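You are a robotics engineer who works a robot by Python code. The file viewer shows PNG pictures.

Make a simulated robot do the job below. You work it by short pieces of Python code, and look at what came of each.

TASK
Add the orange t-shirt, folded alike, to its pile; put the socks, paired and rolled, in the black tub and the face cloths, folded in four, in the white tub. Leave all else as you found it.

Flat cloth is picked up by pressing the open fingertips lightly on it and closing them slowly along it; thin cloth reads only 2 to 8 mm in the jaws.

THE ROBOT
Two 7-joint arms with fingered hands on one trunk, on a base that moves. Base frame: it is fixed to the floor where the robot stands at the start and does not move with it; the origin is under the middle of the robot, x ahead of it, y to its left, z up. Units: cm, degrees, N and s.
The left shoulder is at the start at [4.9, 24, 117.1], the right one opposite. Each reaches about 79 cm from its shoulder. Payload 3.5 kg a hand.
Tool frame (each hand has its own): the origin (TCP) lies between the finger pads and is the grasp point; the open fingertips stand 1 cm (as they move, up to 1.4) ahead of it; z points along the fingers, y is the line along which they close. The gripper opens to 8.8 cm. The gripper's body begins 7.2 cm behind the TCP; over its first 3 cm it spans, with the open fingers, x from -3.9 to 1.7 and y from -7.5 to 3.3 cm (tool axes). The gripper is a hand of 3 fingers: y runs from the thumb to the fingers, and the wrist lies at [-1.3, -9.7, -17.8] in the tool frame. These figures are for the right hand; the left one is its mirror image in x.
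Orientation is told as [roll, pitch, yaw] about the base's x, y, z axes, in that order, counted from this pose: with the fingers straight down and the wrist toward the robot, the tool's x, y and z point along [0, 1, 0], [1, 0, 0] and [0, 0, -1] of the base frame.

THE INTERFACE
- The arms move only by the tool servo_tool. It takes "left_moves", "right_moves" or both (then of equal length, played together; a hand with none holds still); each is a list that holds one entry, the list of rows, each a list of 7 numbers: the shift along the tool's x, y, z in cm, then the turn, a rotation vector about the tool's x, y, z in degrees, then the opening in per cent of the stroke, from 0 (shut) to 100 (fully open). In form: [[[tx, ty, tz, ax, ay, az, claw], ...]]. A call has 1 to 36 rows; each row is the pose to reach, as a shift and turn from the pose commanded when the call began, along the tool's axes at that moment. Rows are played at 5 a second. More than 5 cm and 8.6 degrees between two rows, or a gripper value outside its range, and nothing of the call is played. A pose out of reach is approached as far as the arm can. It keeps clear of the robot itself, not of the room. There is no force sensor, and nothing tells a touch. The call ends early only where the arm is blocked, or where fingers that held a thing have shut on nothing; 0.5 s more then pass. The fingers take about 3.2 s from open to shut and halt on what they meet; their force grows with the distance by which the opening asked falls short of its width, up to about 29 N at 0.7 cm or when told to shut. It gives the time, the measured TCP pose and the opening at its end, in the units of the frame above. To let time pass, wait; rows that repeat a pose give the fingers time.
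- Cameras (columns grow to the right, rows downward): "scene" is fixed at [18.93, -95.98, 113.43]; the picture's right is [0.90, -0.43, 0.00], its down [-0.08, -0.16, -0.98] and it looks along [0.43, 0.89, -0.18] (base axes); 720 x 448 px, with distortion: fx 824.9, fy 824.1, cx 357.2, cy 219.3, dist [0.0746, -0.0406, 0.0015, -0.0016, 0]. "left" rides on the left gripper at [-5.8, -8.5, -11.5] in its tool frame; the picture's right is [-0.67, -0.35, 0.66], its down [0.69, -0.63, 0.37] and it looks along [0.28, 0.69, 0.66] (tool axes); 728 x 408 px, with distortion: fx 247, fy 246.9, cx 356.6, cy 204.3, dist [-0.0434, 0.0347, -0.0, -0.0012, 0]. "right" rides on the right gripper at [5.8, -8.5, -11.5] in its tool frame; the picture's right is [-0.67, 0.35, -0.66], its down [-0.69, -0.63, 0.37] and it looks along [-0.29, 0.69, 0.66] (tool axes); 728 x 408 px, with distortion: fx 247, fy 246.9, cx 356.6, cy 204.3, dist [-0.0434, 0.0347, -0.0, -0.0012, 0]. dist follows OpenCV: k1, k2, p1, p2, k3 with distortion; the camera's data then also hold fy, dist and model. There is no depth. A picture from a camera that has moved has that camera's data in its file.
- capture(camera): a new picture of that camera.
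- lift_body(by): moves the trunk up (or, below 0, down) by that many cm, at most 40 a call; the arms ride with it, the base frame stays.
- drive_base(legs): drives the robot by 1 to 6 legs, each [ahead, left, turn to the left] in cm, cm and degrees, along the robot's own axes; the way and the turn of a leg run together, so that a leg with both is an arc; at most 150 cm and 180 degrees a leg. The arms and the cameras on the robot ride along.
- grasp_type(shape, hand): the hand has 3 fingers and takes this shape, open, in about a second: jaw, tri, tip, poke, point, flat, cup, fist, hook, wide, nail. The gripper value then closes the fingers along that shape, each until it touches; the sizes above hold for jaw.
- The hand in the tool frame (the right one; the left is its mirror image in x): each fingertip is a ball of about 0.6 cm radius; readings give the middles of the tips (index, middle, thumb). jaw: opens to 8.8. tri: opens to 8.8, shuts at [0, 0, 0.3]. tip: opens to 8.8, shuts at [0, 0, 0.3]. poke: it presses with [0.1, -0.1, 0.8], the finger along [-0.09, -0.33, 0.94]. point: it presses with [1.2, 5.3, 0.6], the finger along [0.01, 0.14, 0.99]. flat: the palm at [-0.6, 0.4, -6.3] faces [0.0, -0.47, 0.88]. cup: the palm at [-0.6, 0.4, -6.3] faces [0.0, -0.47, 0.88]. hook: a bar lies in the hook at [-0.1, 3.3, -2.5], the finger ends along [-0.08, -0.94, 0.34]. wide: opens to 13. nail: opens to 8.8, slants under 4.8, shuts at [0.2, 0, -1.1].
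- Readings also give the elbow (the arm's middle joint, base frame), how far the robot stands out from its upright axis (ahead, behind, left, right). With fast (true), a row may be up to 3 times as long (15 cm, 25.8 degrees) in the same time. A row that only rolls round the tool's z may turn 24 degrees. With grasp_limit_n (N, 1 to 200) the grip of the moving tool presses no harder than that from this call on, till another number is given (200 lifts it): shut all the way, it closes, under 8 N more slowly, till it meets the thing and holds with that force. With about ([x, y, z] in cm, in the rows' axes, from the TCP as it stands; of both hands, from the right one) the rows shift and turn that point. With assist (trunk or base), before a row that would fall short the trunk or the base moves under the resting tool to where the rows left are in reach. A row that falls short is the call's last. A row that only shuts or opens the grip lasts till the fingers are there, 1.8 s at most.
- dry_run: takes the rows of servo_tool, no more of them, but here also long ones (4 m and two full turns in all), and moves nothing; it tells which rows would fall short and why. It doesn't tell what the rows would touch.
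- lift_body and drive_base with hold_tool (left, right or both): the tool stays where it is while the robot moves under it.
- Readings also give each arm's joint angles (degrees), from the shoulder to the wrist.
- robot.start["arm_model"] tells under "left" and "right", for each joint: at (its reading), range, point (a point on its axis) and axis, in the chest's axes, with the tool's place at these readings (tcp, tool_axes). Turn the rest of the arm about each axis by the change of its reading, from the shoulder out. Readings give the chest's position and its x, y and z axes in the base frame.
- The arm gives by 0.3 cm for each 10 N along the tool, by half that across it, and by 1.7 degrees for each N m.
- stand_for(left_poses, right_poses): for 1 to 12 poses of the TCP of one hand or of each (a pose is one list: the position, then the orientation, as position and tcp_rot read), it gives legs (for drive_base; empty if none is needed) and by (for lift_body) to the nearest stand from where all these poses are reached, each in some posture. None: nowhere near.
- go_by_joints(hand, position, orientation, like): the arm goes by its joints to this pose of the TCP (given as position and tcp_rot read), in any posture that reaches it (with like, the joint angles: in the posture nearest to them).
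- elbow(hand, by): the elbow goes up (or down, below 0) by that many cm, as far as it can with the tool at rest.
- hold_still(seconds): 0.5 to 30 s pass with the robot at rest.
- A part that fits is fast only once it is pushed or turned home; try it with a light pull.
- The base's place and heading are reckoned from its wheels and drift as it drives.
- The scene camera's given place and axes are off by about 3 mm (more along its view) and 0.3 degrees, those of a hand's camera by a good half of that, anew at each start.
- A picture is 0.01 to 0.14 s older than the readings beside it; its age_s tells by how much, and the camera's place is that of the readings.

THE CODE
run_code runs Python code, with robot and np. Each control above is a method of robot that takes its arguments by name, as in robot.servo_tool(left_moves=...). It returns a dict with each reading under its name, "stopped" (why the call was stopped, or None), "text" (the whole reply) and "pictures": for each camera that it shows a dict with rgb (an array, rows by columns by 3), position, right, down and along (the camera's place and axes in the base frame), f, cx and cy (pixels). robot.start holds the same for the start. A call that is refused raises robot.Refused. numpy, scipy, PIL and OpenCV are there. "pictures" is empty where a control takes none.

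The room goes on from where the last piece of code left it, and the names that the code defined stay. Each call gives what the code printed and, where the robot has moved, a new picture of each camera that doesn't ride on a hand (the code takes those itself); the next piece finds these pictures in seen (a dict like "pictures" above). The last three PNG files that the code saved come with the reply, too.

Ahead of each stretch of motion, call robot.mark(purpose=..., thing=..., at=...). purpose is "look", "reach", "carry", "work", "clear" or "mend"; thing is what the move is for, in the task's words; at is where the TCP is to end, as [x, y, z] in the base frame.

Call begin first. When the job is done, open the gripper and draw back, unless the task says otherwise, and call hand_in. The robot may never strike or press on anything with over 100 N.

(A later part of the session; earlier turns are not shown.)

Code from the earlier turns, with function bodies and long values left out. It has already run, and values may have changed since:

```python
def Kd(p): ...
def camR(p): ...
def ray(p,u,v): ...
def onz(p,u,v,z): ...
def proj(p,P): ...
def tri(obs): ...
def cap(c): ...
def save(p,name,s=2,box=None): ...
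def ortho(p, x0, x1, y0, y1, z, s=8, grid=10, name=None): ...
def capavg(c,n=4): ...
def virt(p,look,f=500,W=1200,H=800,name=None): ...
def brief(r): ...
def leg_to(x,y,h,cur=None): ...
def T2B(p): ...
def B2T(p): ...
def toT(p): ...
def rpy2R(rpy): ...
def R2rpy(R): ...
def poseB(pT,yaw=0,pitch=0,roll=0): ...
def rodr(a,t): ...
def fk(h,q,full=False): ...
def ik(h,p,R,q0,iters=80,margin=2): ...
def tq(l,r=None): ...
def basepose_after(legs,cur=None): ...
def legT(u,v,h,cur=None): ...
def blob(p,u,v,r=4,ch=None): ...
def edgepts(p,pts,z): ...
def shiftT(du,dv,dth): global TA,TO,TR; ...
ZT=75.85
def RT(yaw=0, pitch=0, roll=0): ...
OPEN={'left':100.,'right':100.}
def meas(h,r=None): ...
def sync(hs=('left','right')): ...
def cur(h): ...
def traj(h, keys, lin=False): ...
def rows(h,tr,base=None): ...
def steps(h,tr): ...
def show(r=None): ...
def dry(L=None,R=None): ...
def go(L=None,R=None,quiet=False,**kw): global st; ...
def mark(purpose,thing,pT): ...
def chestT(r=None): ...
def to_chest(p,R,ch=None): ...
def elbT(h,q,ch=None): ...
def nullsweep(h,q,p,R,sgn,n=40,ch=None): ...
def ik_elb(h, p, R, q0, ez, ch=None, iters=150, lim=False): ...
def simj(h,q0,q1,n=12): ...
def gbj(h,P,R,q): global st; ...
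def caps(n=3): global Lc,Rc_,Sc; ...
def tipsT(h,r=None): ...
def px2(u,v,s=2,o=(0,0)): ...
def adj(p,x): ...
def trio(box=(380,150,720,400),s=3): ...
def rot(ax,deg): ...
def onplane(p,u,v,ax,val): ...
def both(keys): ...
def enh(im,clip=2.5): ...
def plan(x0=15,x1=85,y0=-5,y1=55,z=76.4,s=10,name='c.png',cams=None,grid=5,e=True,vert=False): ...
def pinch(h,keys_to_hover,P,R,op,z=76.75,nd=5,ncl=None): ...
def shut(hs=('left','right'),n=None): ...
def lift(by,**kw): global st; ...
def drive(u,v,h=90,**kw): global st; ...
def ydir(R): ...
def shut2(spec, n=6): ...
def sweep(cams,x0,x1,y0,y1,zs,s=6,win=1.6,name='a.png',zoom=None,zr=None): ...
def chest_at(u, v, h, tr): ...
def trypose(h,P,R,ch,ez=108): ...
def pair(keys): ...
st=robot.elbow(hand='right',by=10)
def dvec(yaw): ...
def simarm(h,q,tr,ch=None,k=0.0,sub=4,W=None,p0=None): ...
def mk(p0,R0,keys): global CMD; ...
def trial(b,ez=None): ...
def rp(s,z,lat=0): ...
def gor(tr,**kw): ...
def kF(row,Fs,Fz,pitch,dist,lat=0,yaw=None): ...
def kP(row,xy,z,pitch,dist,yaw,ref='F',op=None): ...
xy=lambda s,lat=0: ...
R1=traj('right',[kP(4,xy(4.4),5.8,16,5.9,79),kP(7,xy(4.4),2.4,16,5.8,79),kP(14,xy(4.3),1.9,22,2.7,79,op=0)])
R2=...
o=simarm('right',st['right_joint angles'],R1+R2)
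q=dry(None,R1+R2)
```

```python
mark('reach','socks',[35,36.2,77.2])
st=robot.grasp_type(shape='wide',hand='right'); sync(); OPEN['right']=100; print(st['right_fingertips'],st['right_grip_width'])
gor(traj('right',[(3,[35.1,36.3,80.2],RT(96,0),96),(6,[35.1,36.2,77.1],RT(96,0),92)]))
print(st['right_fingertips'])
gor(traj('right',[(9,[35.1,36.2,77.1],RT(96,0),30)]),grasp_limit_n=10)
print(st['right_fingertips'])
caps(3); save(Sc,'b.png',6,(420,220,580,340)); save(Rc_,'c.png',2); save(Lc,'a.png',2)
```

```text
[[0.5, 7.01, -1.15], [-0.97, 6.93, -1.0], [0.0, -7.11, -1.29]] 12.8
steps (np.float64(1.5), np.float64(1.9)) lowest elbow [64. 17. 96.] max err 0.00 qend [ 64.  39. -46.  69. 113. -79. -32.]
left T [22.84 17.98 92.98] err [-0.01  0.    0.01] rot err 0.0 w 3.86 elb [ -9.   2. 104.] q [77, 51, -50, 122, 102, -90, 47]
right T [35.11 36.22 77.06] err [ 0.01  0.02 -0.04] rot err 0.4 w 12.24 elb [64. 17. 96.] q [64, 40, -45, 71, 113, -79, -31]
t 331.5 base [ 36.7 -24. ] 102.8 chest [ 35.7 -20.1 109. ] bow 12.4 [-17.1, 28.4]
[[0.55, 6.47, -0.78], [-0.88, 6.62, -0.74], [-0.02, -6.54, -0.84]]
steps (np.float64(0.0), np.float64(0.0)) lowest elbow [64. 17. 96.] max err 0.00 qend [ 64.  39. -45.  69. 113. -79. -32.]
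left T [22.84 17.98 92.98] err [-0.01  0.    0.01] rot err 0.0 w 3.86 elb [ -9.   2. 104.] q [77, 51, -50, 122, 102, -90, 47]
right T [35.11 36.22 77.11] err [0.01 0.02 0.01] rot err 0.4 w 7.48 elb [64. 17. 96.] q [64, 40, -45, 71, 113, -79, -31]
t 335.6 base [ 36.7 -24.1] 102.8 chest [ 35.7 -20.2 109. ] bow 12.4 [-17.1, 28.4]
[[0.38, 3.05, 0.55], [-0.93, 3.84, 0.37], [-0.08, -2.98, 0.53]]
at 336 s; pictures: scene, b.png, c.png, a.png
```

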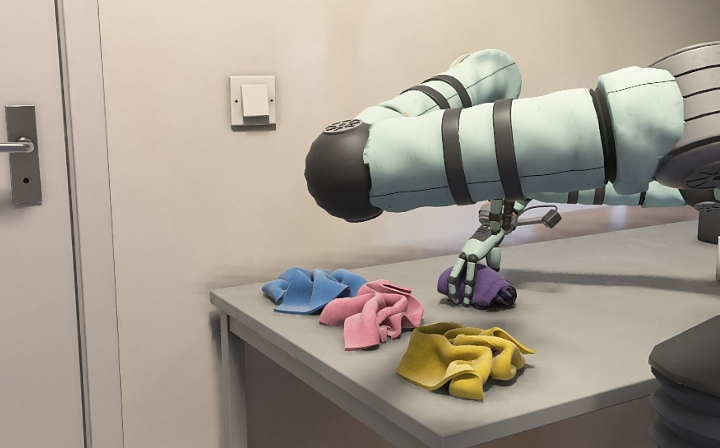

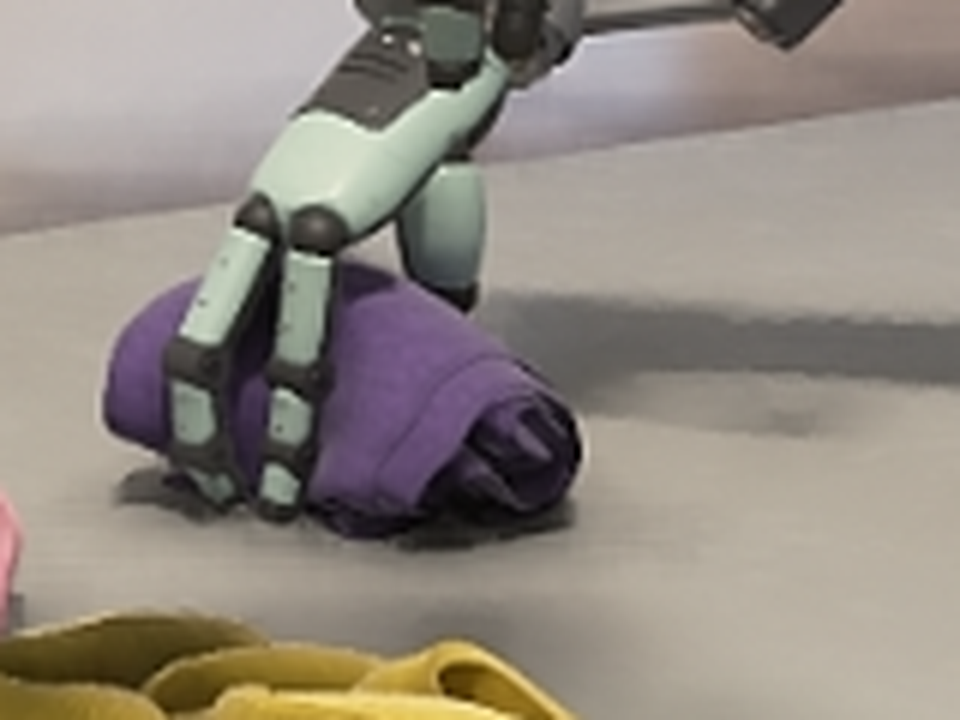

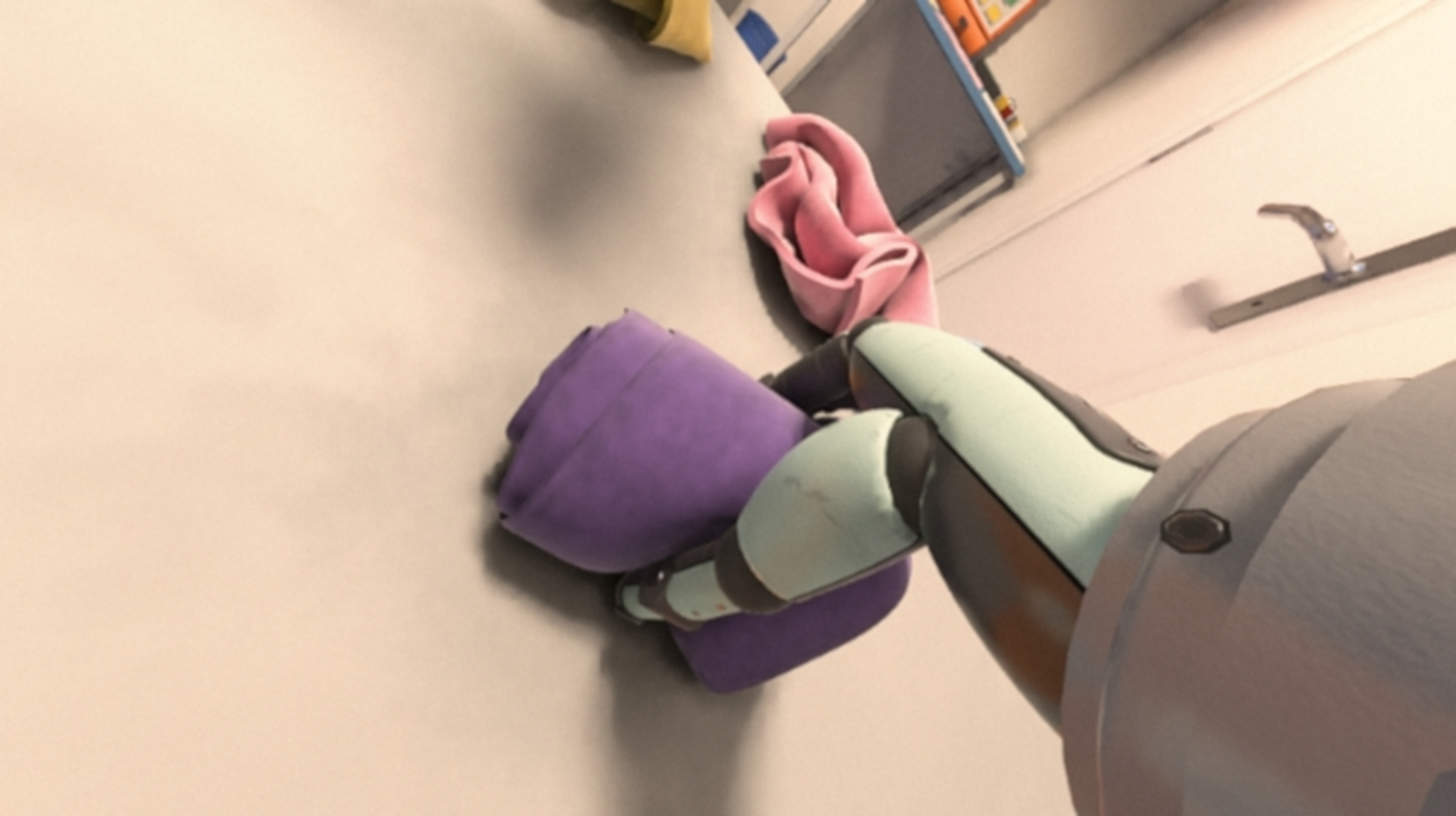

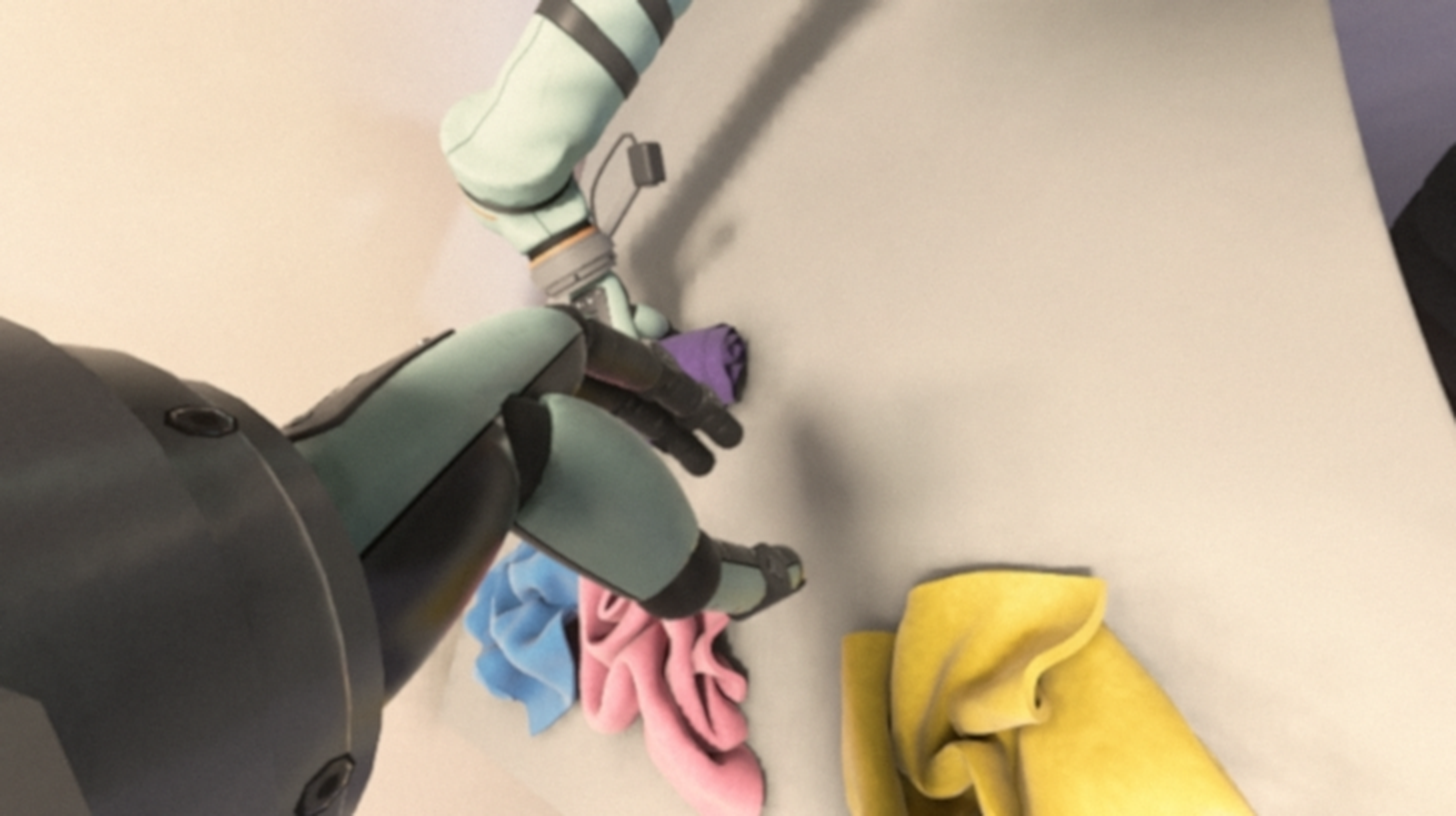

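```python
mark('carry','socks',[116,38,79])
gor(traj('right',[(4,[35.6,36.2,82.5],RT(94,0),30),(14,[52,37,93],RT(40,0),30)]))
print(st['right_fingertips'])
caps(3); save(Sc,'b.png',5,(480,140,680,320)); save(Rc_,'c.png',2); save(Lc,'a.png',2)
```

```text
steps (np.float64(2.8), np.float64(5.4)) lowest elbow [64. 17. 97.] max err 0.00 qend [ 61.  80. -41. 106. 100. -70.  34.]
time: 337.5
left_position: [85.15, -7.35, 92.99]
left_tcp_rot: [0.0, 4.9, 43.9]
left_grip_width: 3.86
left_shape: jaw
left_fingertips: [[-0.56, 2.66, 0.29], [0.98, 2.62, 0.31], [0.0, -2.6, 0.21]]
left_joint angles: [76.9, 50.7, -49.7, 121.9, 101.8, -89.8, 47.2]
left_elbow: [54.2, -26.0, 104.3]
right_position: [97.4, 11.76, 84.38]
right_tcp_rot: [-0.1, 0.1, 179.5]
right_grip_width: 3.84
right_shape: wide
right_fingertips: [[0.38, 2.47, 0.28], [-0.9, 2.77, 0.37], [-0.03, -2.38, 0.25]]
right_joint angles: [66.9, 48.7, -44.9, 83.7, 111.5, -77.9, -12.3]
right_elbow: [129.9, -4.8, 99.7]
right joints allow a turn about the tool's z of: [130.0, -80.0]
trunk travel left (down, up): [-17.1, 28.3]
robot x, y, heading: [101.81, -48.3, 106.8]
stands out: [62.0, 25.0, 46.0, 47.0]
chest position: [100.62, -44.52, 109.06]
chest axes: [[-0.2842, 0.9345, -0.2141], [-0.9568, -0.2909, 0.0004], [-0.0619, 0.205, 0.9768]]
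stopped in row 6 (right hand): the held thing left the tool; the commanded pose is now the measured one
STOPPED: stopped in row 6 (right hand): the held thing left the tool; the commanded pose is now the measured one
left T [22.87 17.96 92.99] err [ 0.02 -0.02  0.02] rot err 0.0 w 3.86 elb [ -9.   1. 104.] q [77, 51, -50, 122, 102, -90, 47]
right T [36.42 36.18 84.38] err [-15.58  -0.82  -8.62] rot err 45.5 w 3.84 elb [ 68.  17. 100.] q [67, 49, -45, 84, 112, -78, -12]
t 337.5 base [ 36.7 -24. ] 102.8 chest [ 35.7 -20.2 109.1] bow 12.4 [-17.1, 28.3]
[[0.38, 2.47, 0.28], [-0.9, 2.77, 0.37], [-0.03, -2.38, 0.25]]
at 338 s; pictures: scene, b.png, c.png, a.png
```

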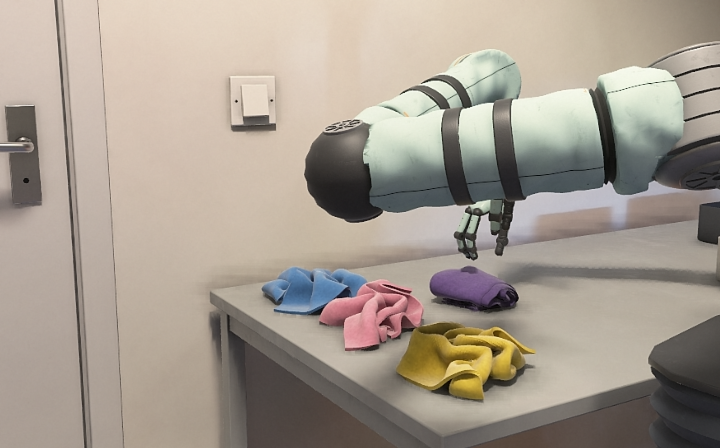

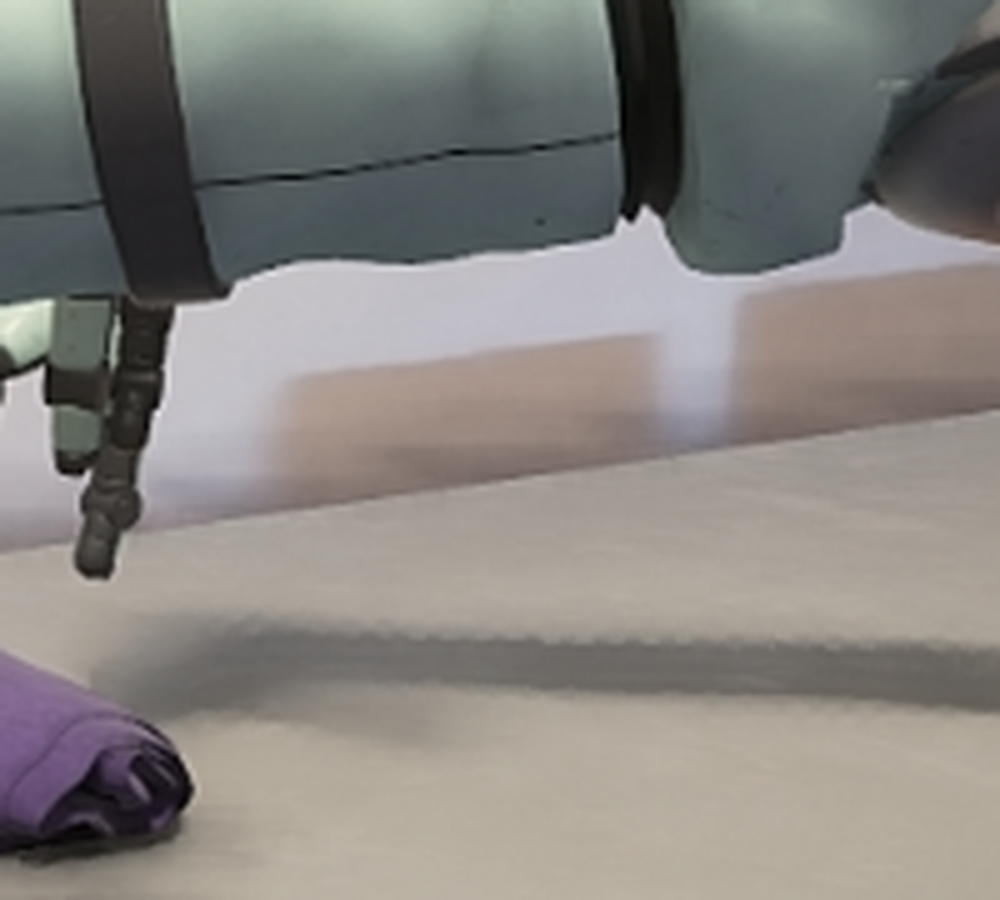

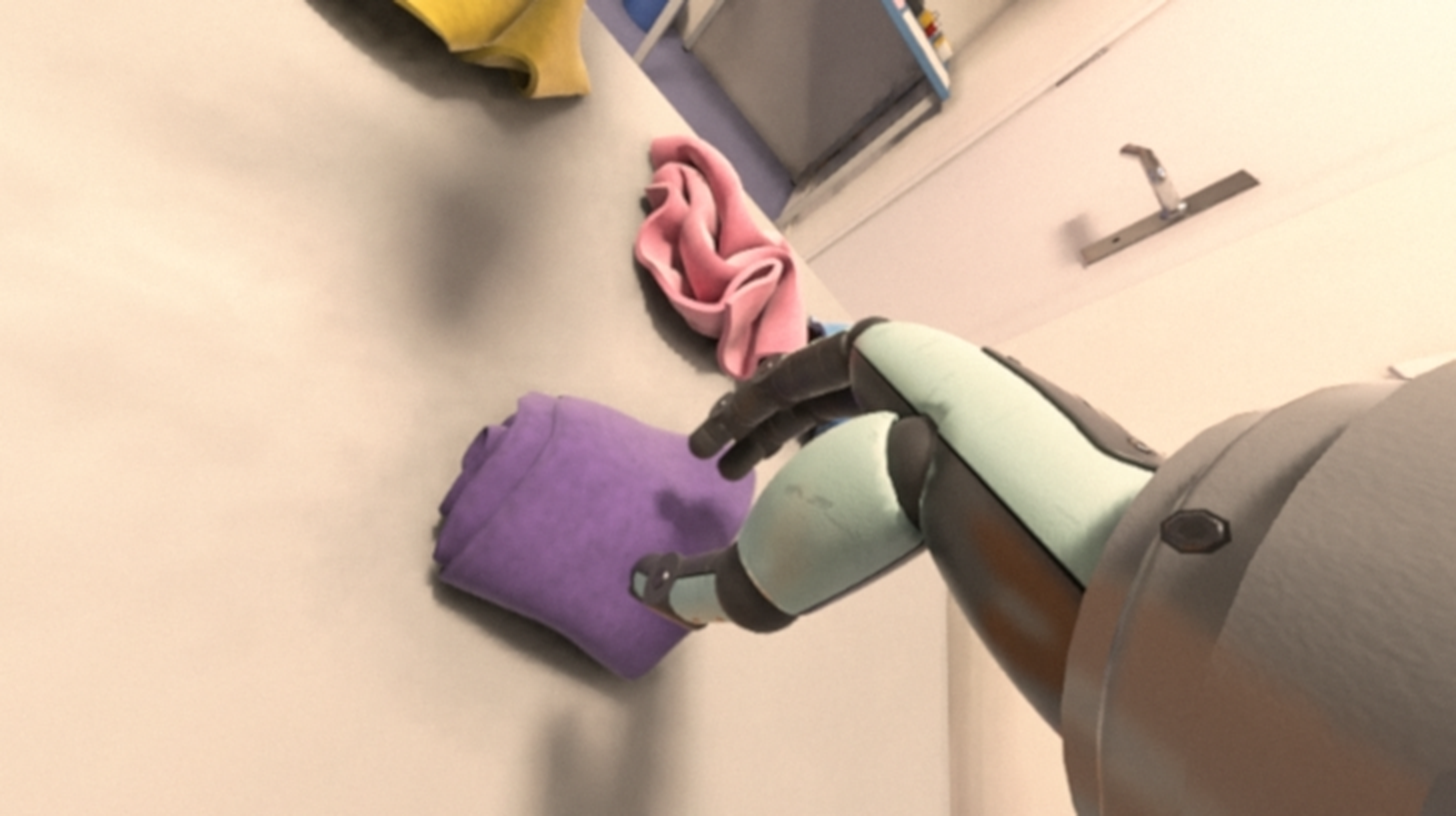

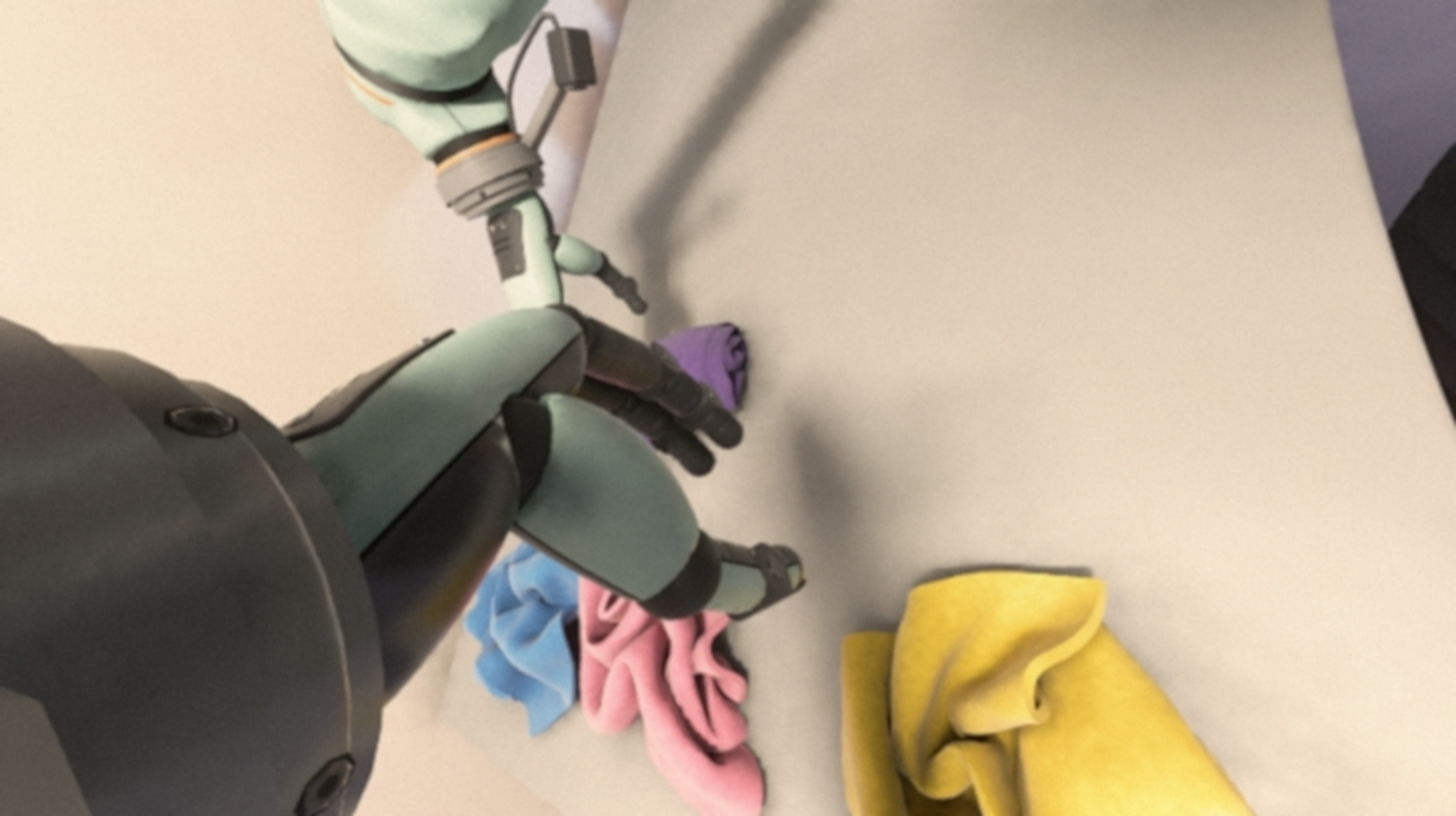

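```python
plan(20,53,24,47,ZT+2.3,24,name='a.png',cams=(Rc_,Lc))
mark('mend','socks',[35.2,36.2,77.8])
gor(traj('right',[(5,[35.3,36.2,83],RT(96,0),86),(9,[35.3,36.2,77.5],RT(96,0),84)]),quiet=True)
gor(traj('right',[(4,[35.3,36.2,77.7],RT(96,0),52),(11,[35.3,36.2,77.8],RT(96,0),0)]),grasp_limit_n=14)
print(st['right_fingertips'])
caps(3); save(Sc,'b.png',6,(420,220,580,340)); save(Rc_,'c.png',2)
```

```text
steps (np.float64(1.8), np.float64(2.1)) lowest elbow [64. 17. 96.] max err 0.00 qend [ 64.  40. -45.  70. 113. -80. -32.]
steps (np.float64(0.1), np.float64(0.0)) lowest elbow [64. 17. 96.] max err 0.00 qend [ 64.  40. -45.  70. 114. -80. -31.]
left T [22.85 17.97 92.98] err [-0.   -0.01  0.01] rot err 0.0 w 3.86 elb [ -9.   2. 104.] q [77, 51, -50, 122, 102, -90, 47]
right T [35.29 36.2  77.83] err [-0.01  0.    0.03] rot err 0.4 w 1.93 elb [64. 17. 96.] q [64, 40, -45, 72, 113, -80, -30]
t 343.8 base [ 36.7 -24. ] 102.8 chest [ 35.7 -20.2 109. ] bow 12.4 [-17.1, 28.3]
[[0.48, 1.28, 0.2], [-0.9, 1.43, 0.31], [0.18, -1.14, 0.05]]
at 344 s; pictures: scene, a.png, b.png, c.png
```

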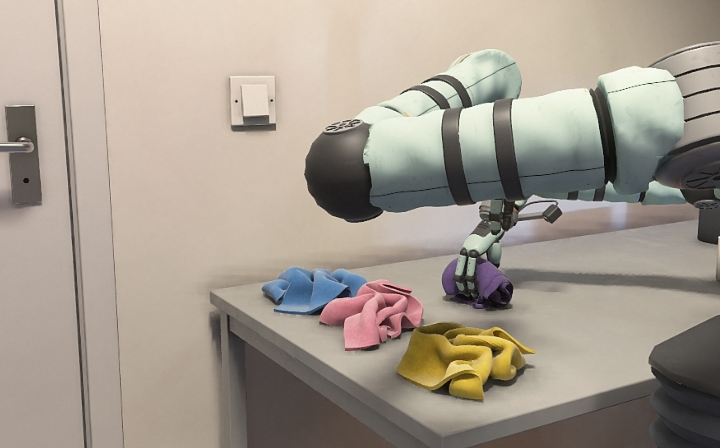

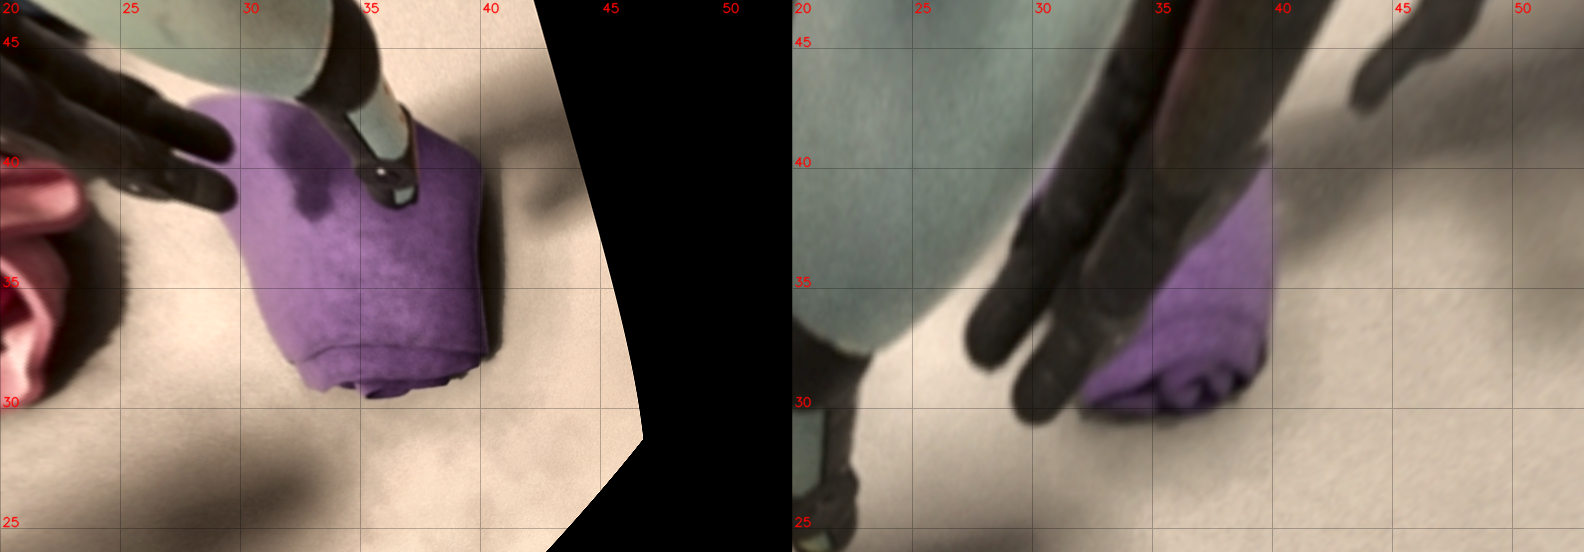

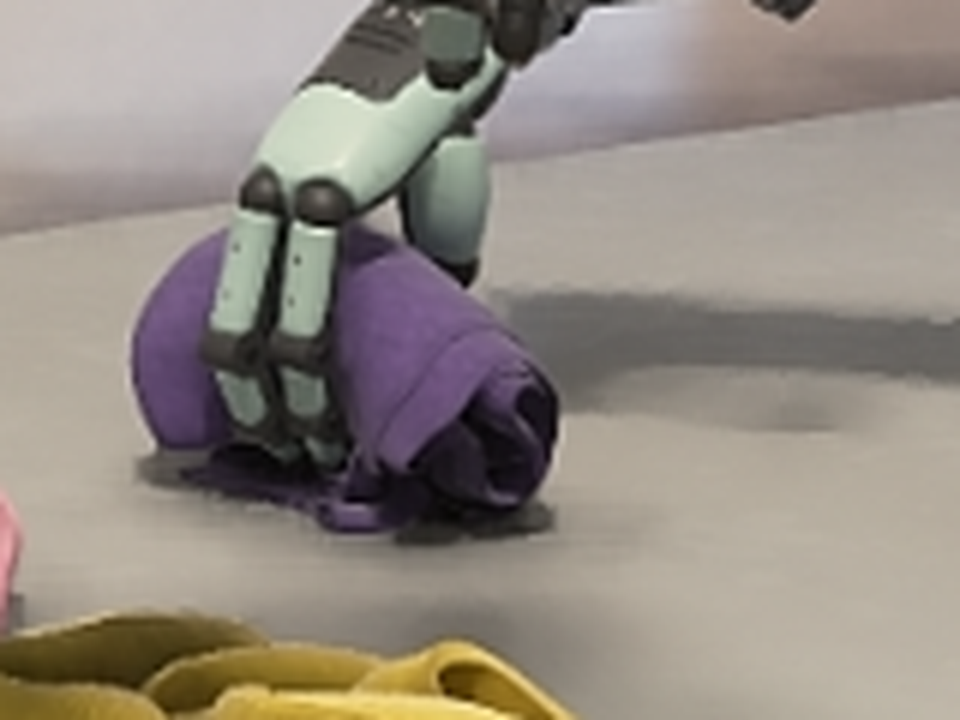

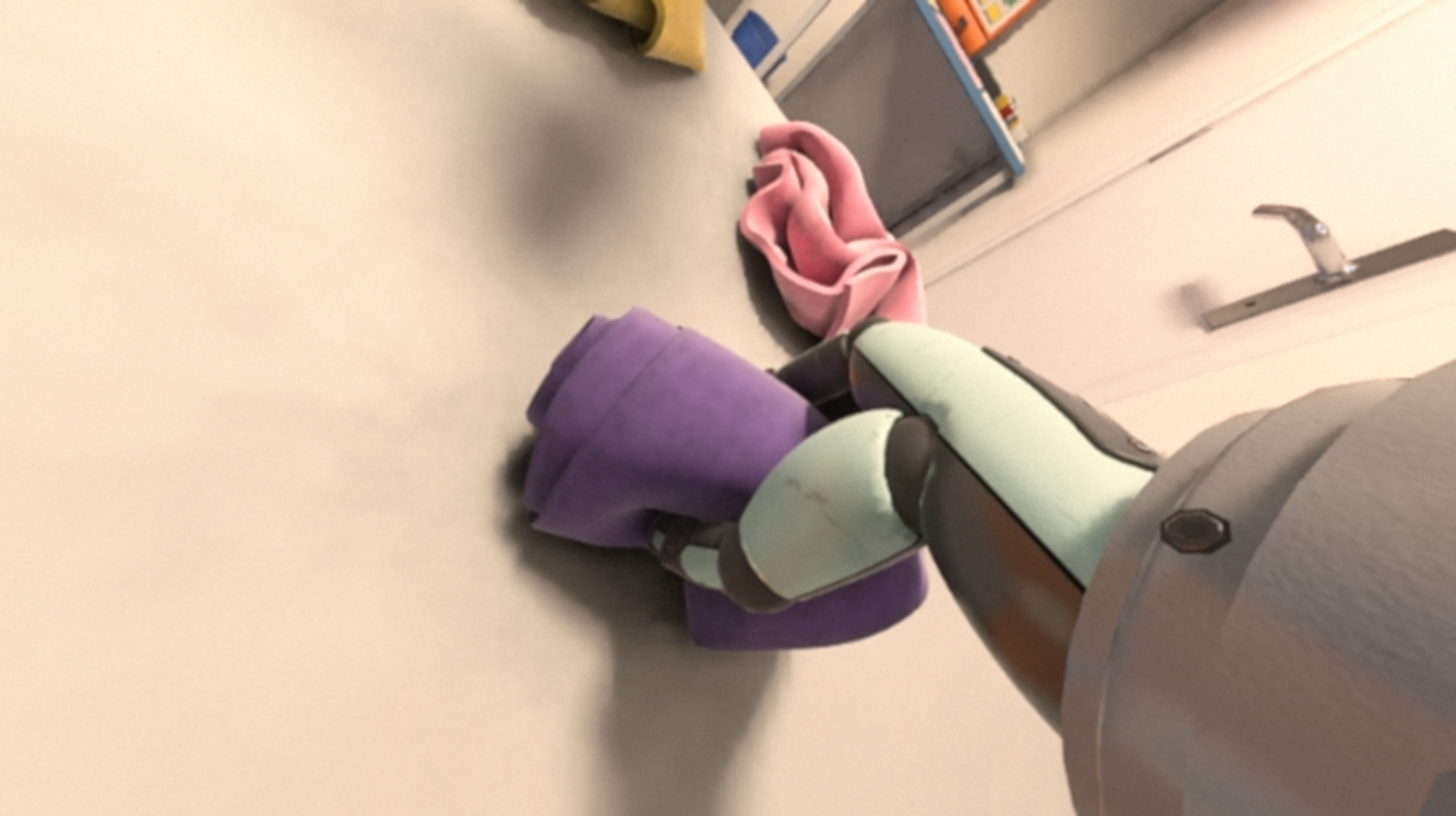

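```python
mark('carry','socks',[116,38,79])
gor(traj('right',[(5,[35.8,36.2,84],RT(94,0),0),(15,[52,37,94],RT(40,0),0)]))
print(st['right_fingertips'])
caps(3); save(Sc,'b.png',5,(480,140,680,320)); save(Rc_,'c.png',2); save(Lc,'a.png',2)
```

```text
steps (np.float64(2.7), np.float64(5.4)) lowest elbow [65. 17. 97.] max err 0.00 qend [ 62.  80. -40. 106. 101. -71.  34.]
left T [22.91 17.98 92.98] err [ 0.06 -0.    0.01] rot err 0.0 w 3.86 elb [ -9.   1. 104.] q [77, 51, -50, 122, 102, -90, 47]
right T [52.12 37.   93.98] err [ 0.12  0.   -0.02] rot err 0.3 w 1.65 elb [ 80.  11. 109.] q [62, 81, -40, 107, 102, -71, 34]
t 347.6 base [ 36.7 -24.1] 102.8 chest [ 35.8 -20.2 109. ] bow 12.3 [-17.1, 28.3]
[[0.54, 1.13, 0.21], [-0.88, 1.32, 0.15], [-0.18, -1.22, 0.1]]
at 348 s; pictures: scene, b.png, c.png, a.png
```

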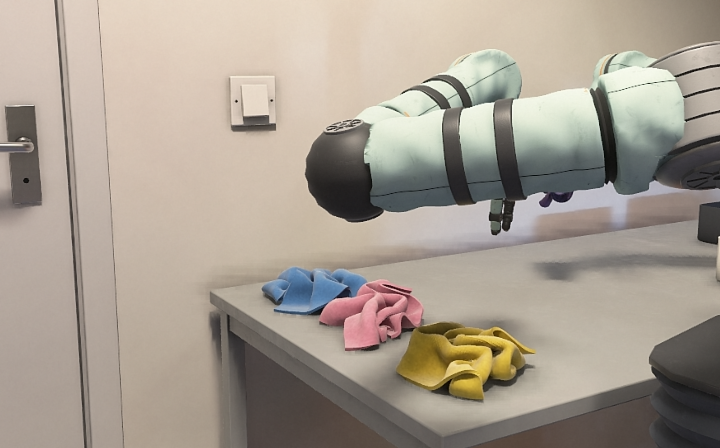

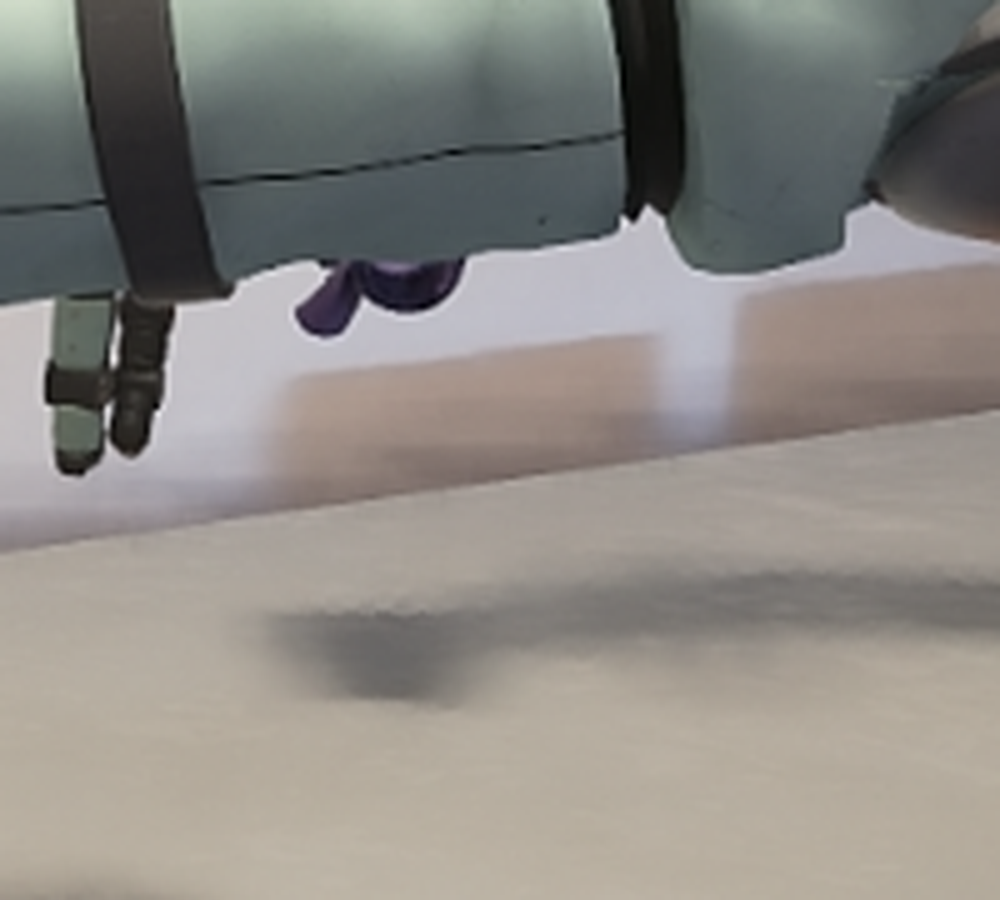

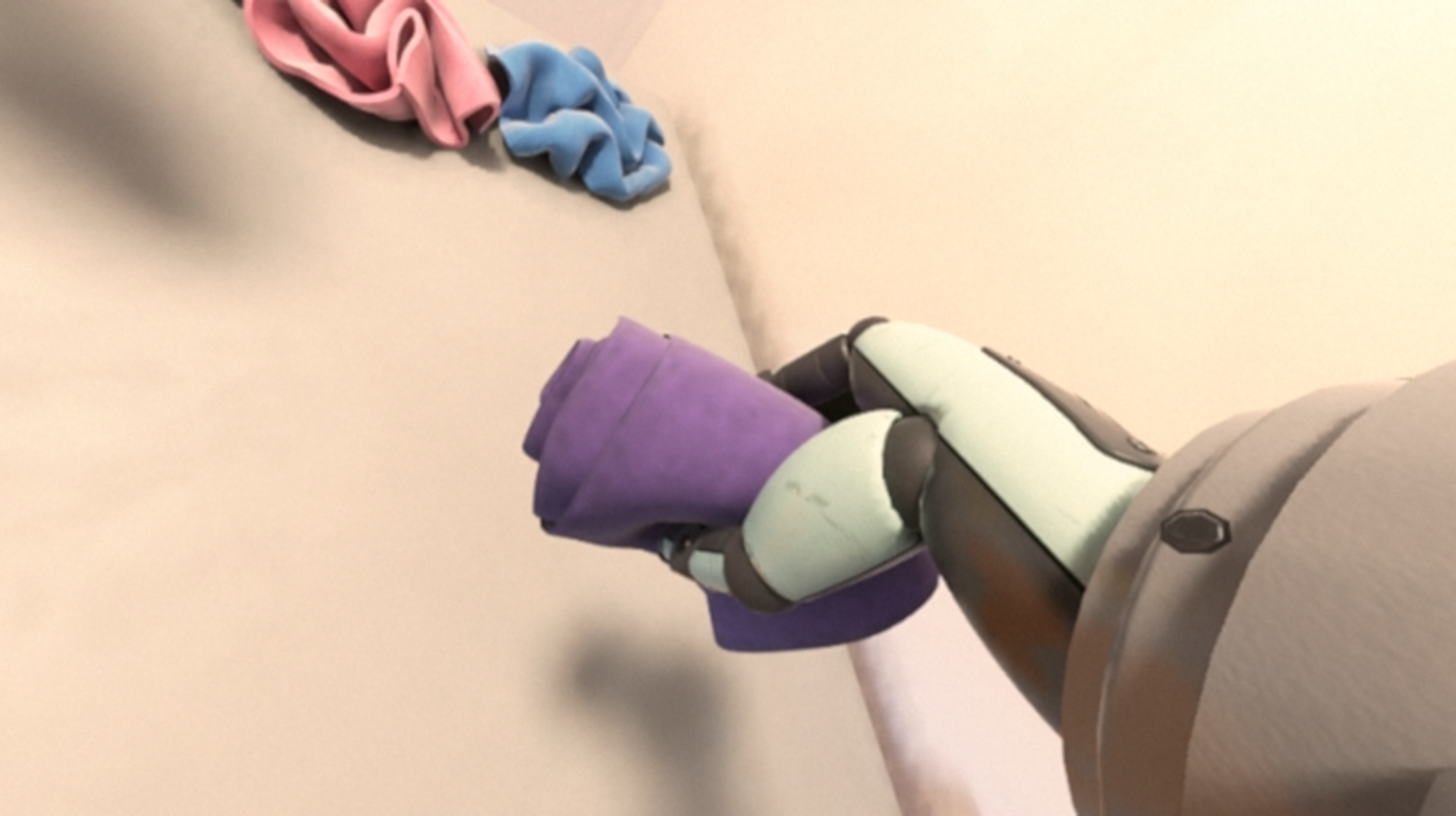

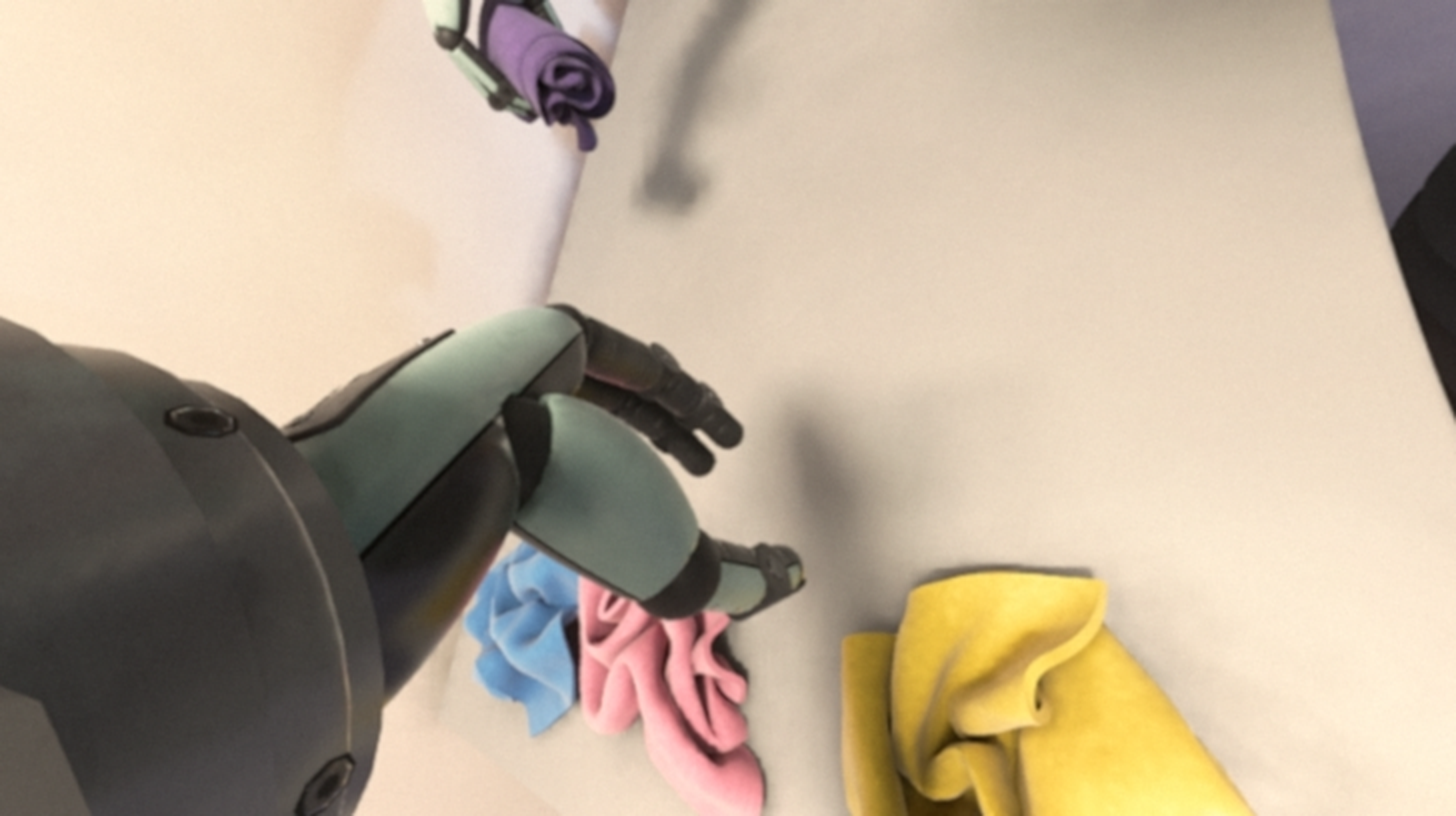

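```python
drive(78,-24,88); show()
gor(traj('right',[(6,[115.5,39,91],RT(5,0),0)]))
caps(3); trio(); plan(95,135,18,58,84,18)
```

```text
left T [75.87 20.44 92.94] err [0. 0. 0.] rot err 0.0 w 3.86 elb [ 41.  13. 104.] q [77, 51, -50, 122, 102, -90, 47]
right T [108.83  31.42  94.04] err [0. 0. 0.] rot err 0.0 w 1.46 elb [130.  -1. 109.] q [62, 81, -40, 107, 101, -71, 35]
t 354.1 base [ 78.6 -23.6] 88.0 chest [ 78.7 -19.8 109. ] bow 12.4 [-17.1, 28.3]
steps (np.float64(1.8), np.float64(3.4)) lowest elbow [127.   2. 106.] max err 0.00 qend [ 66.  72. -44.  86.  90. -72.  43.]
left T [76.13 20.4  92.97] err [ 0.26 -0.04  0.03] rot err 0.1 w 3.86 elb [ 41.  13. 104.] q [77, 51, -50, 122, 102, -90, 47]
right T [115.7   39.03  90.96] err [ 0.2   0.03 -0.04] rot err 0.2 w 1.46 elb [127.   2. 106.] q [65, 72, -44, 87, 90, -72, 44]
t 355.8 base [ 78.6 -23.5] 88.0 chest [ 78.9 -19.8 109. ] bow 12.4 [-17.1, 28.3]
at 356 s; pictures: scene, a.png, b.png, c.png
```

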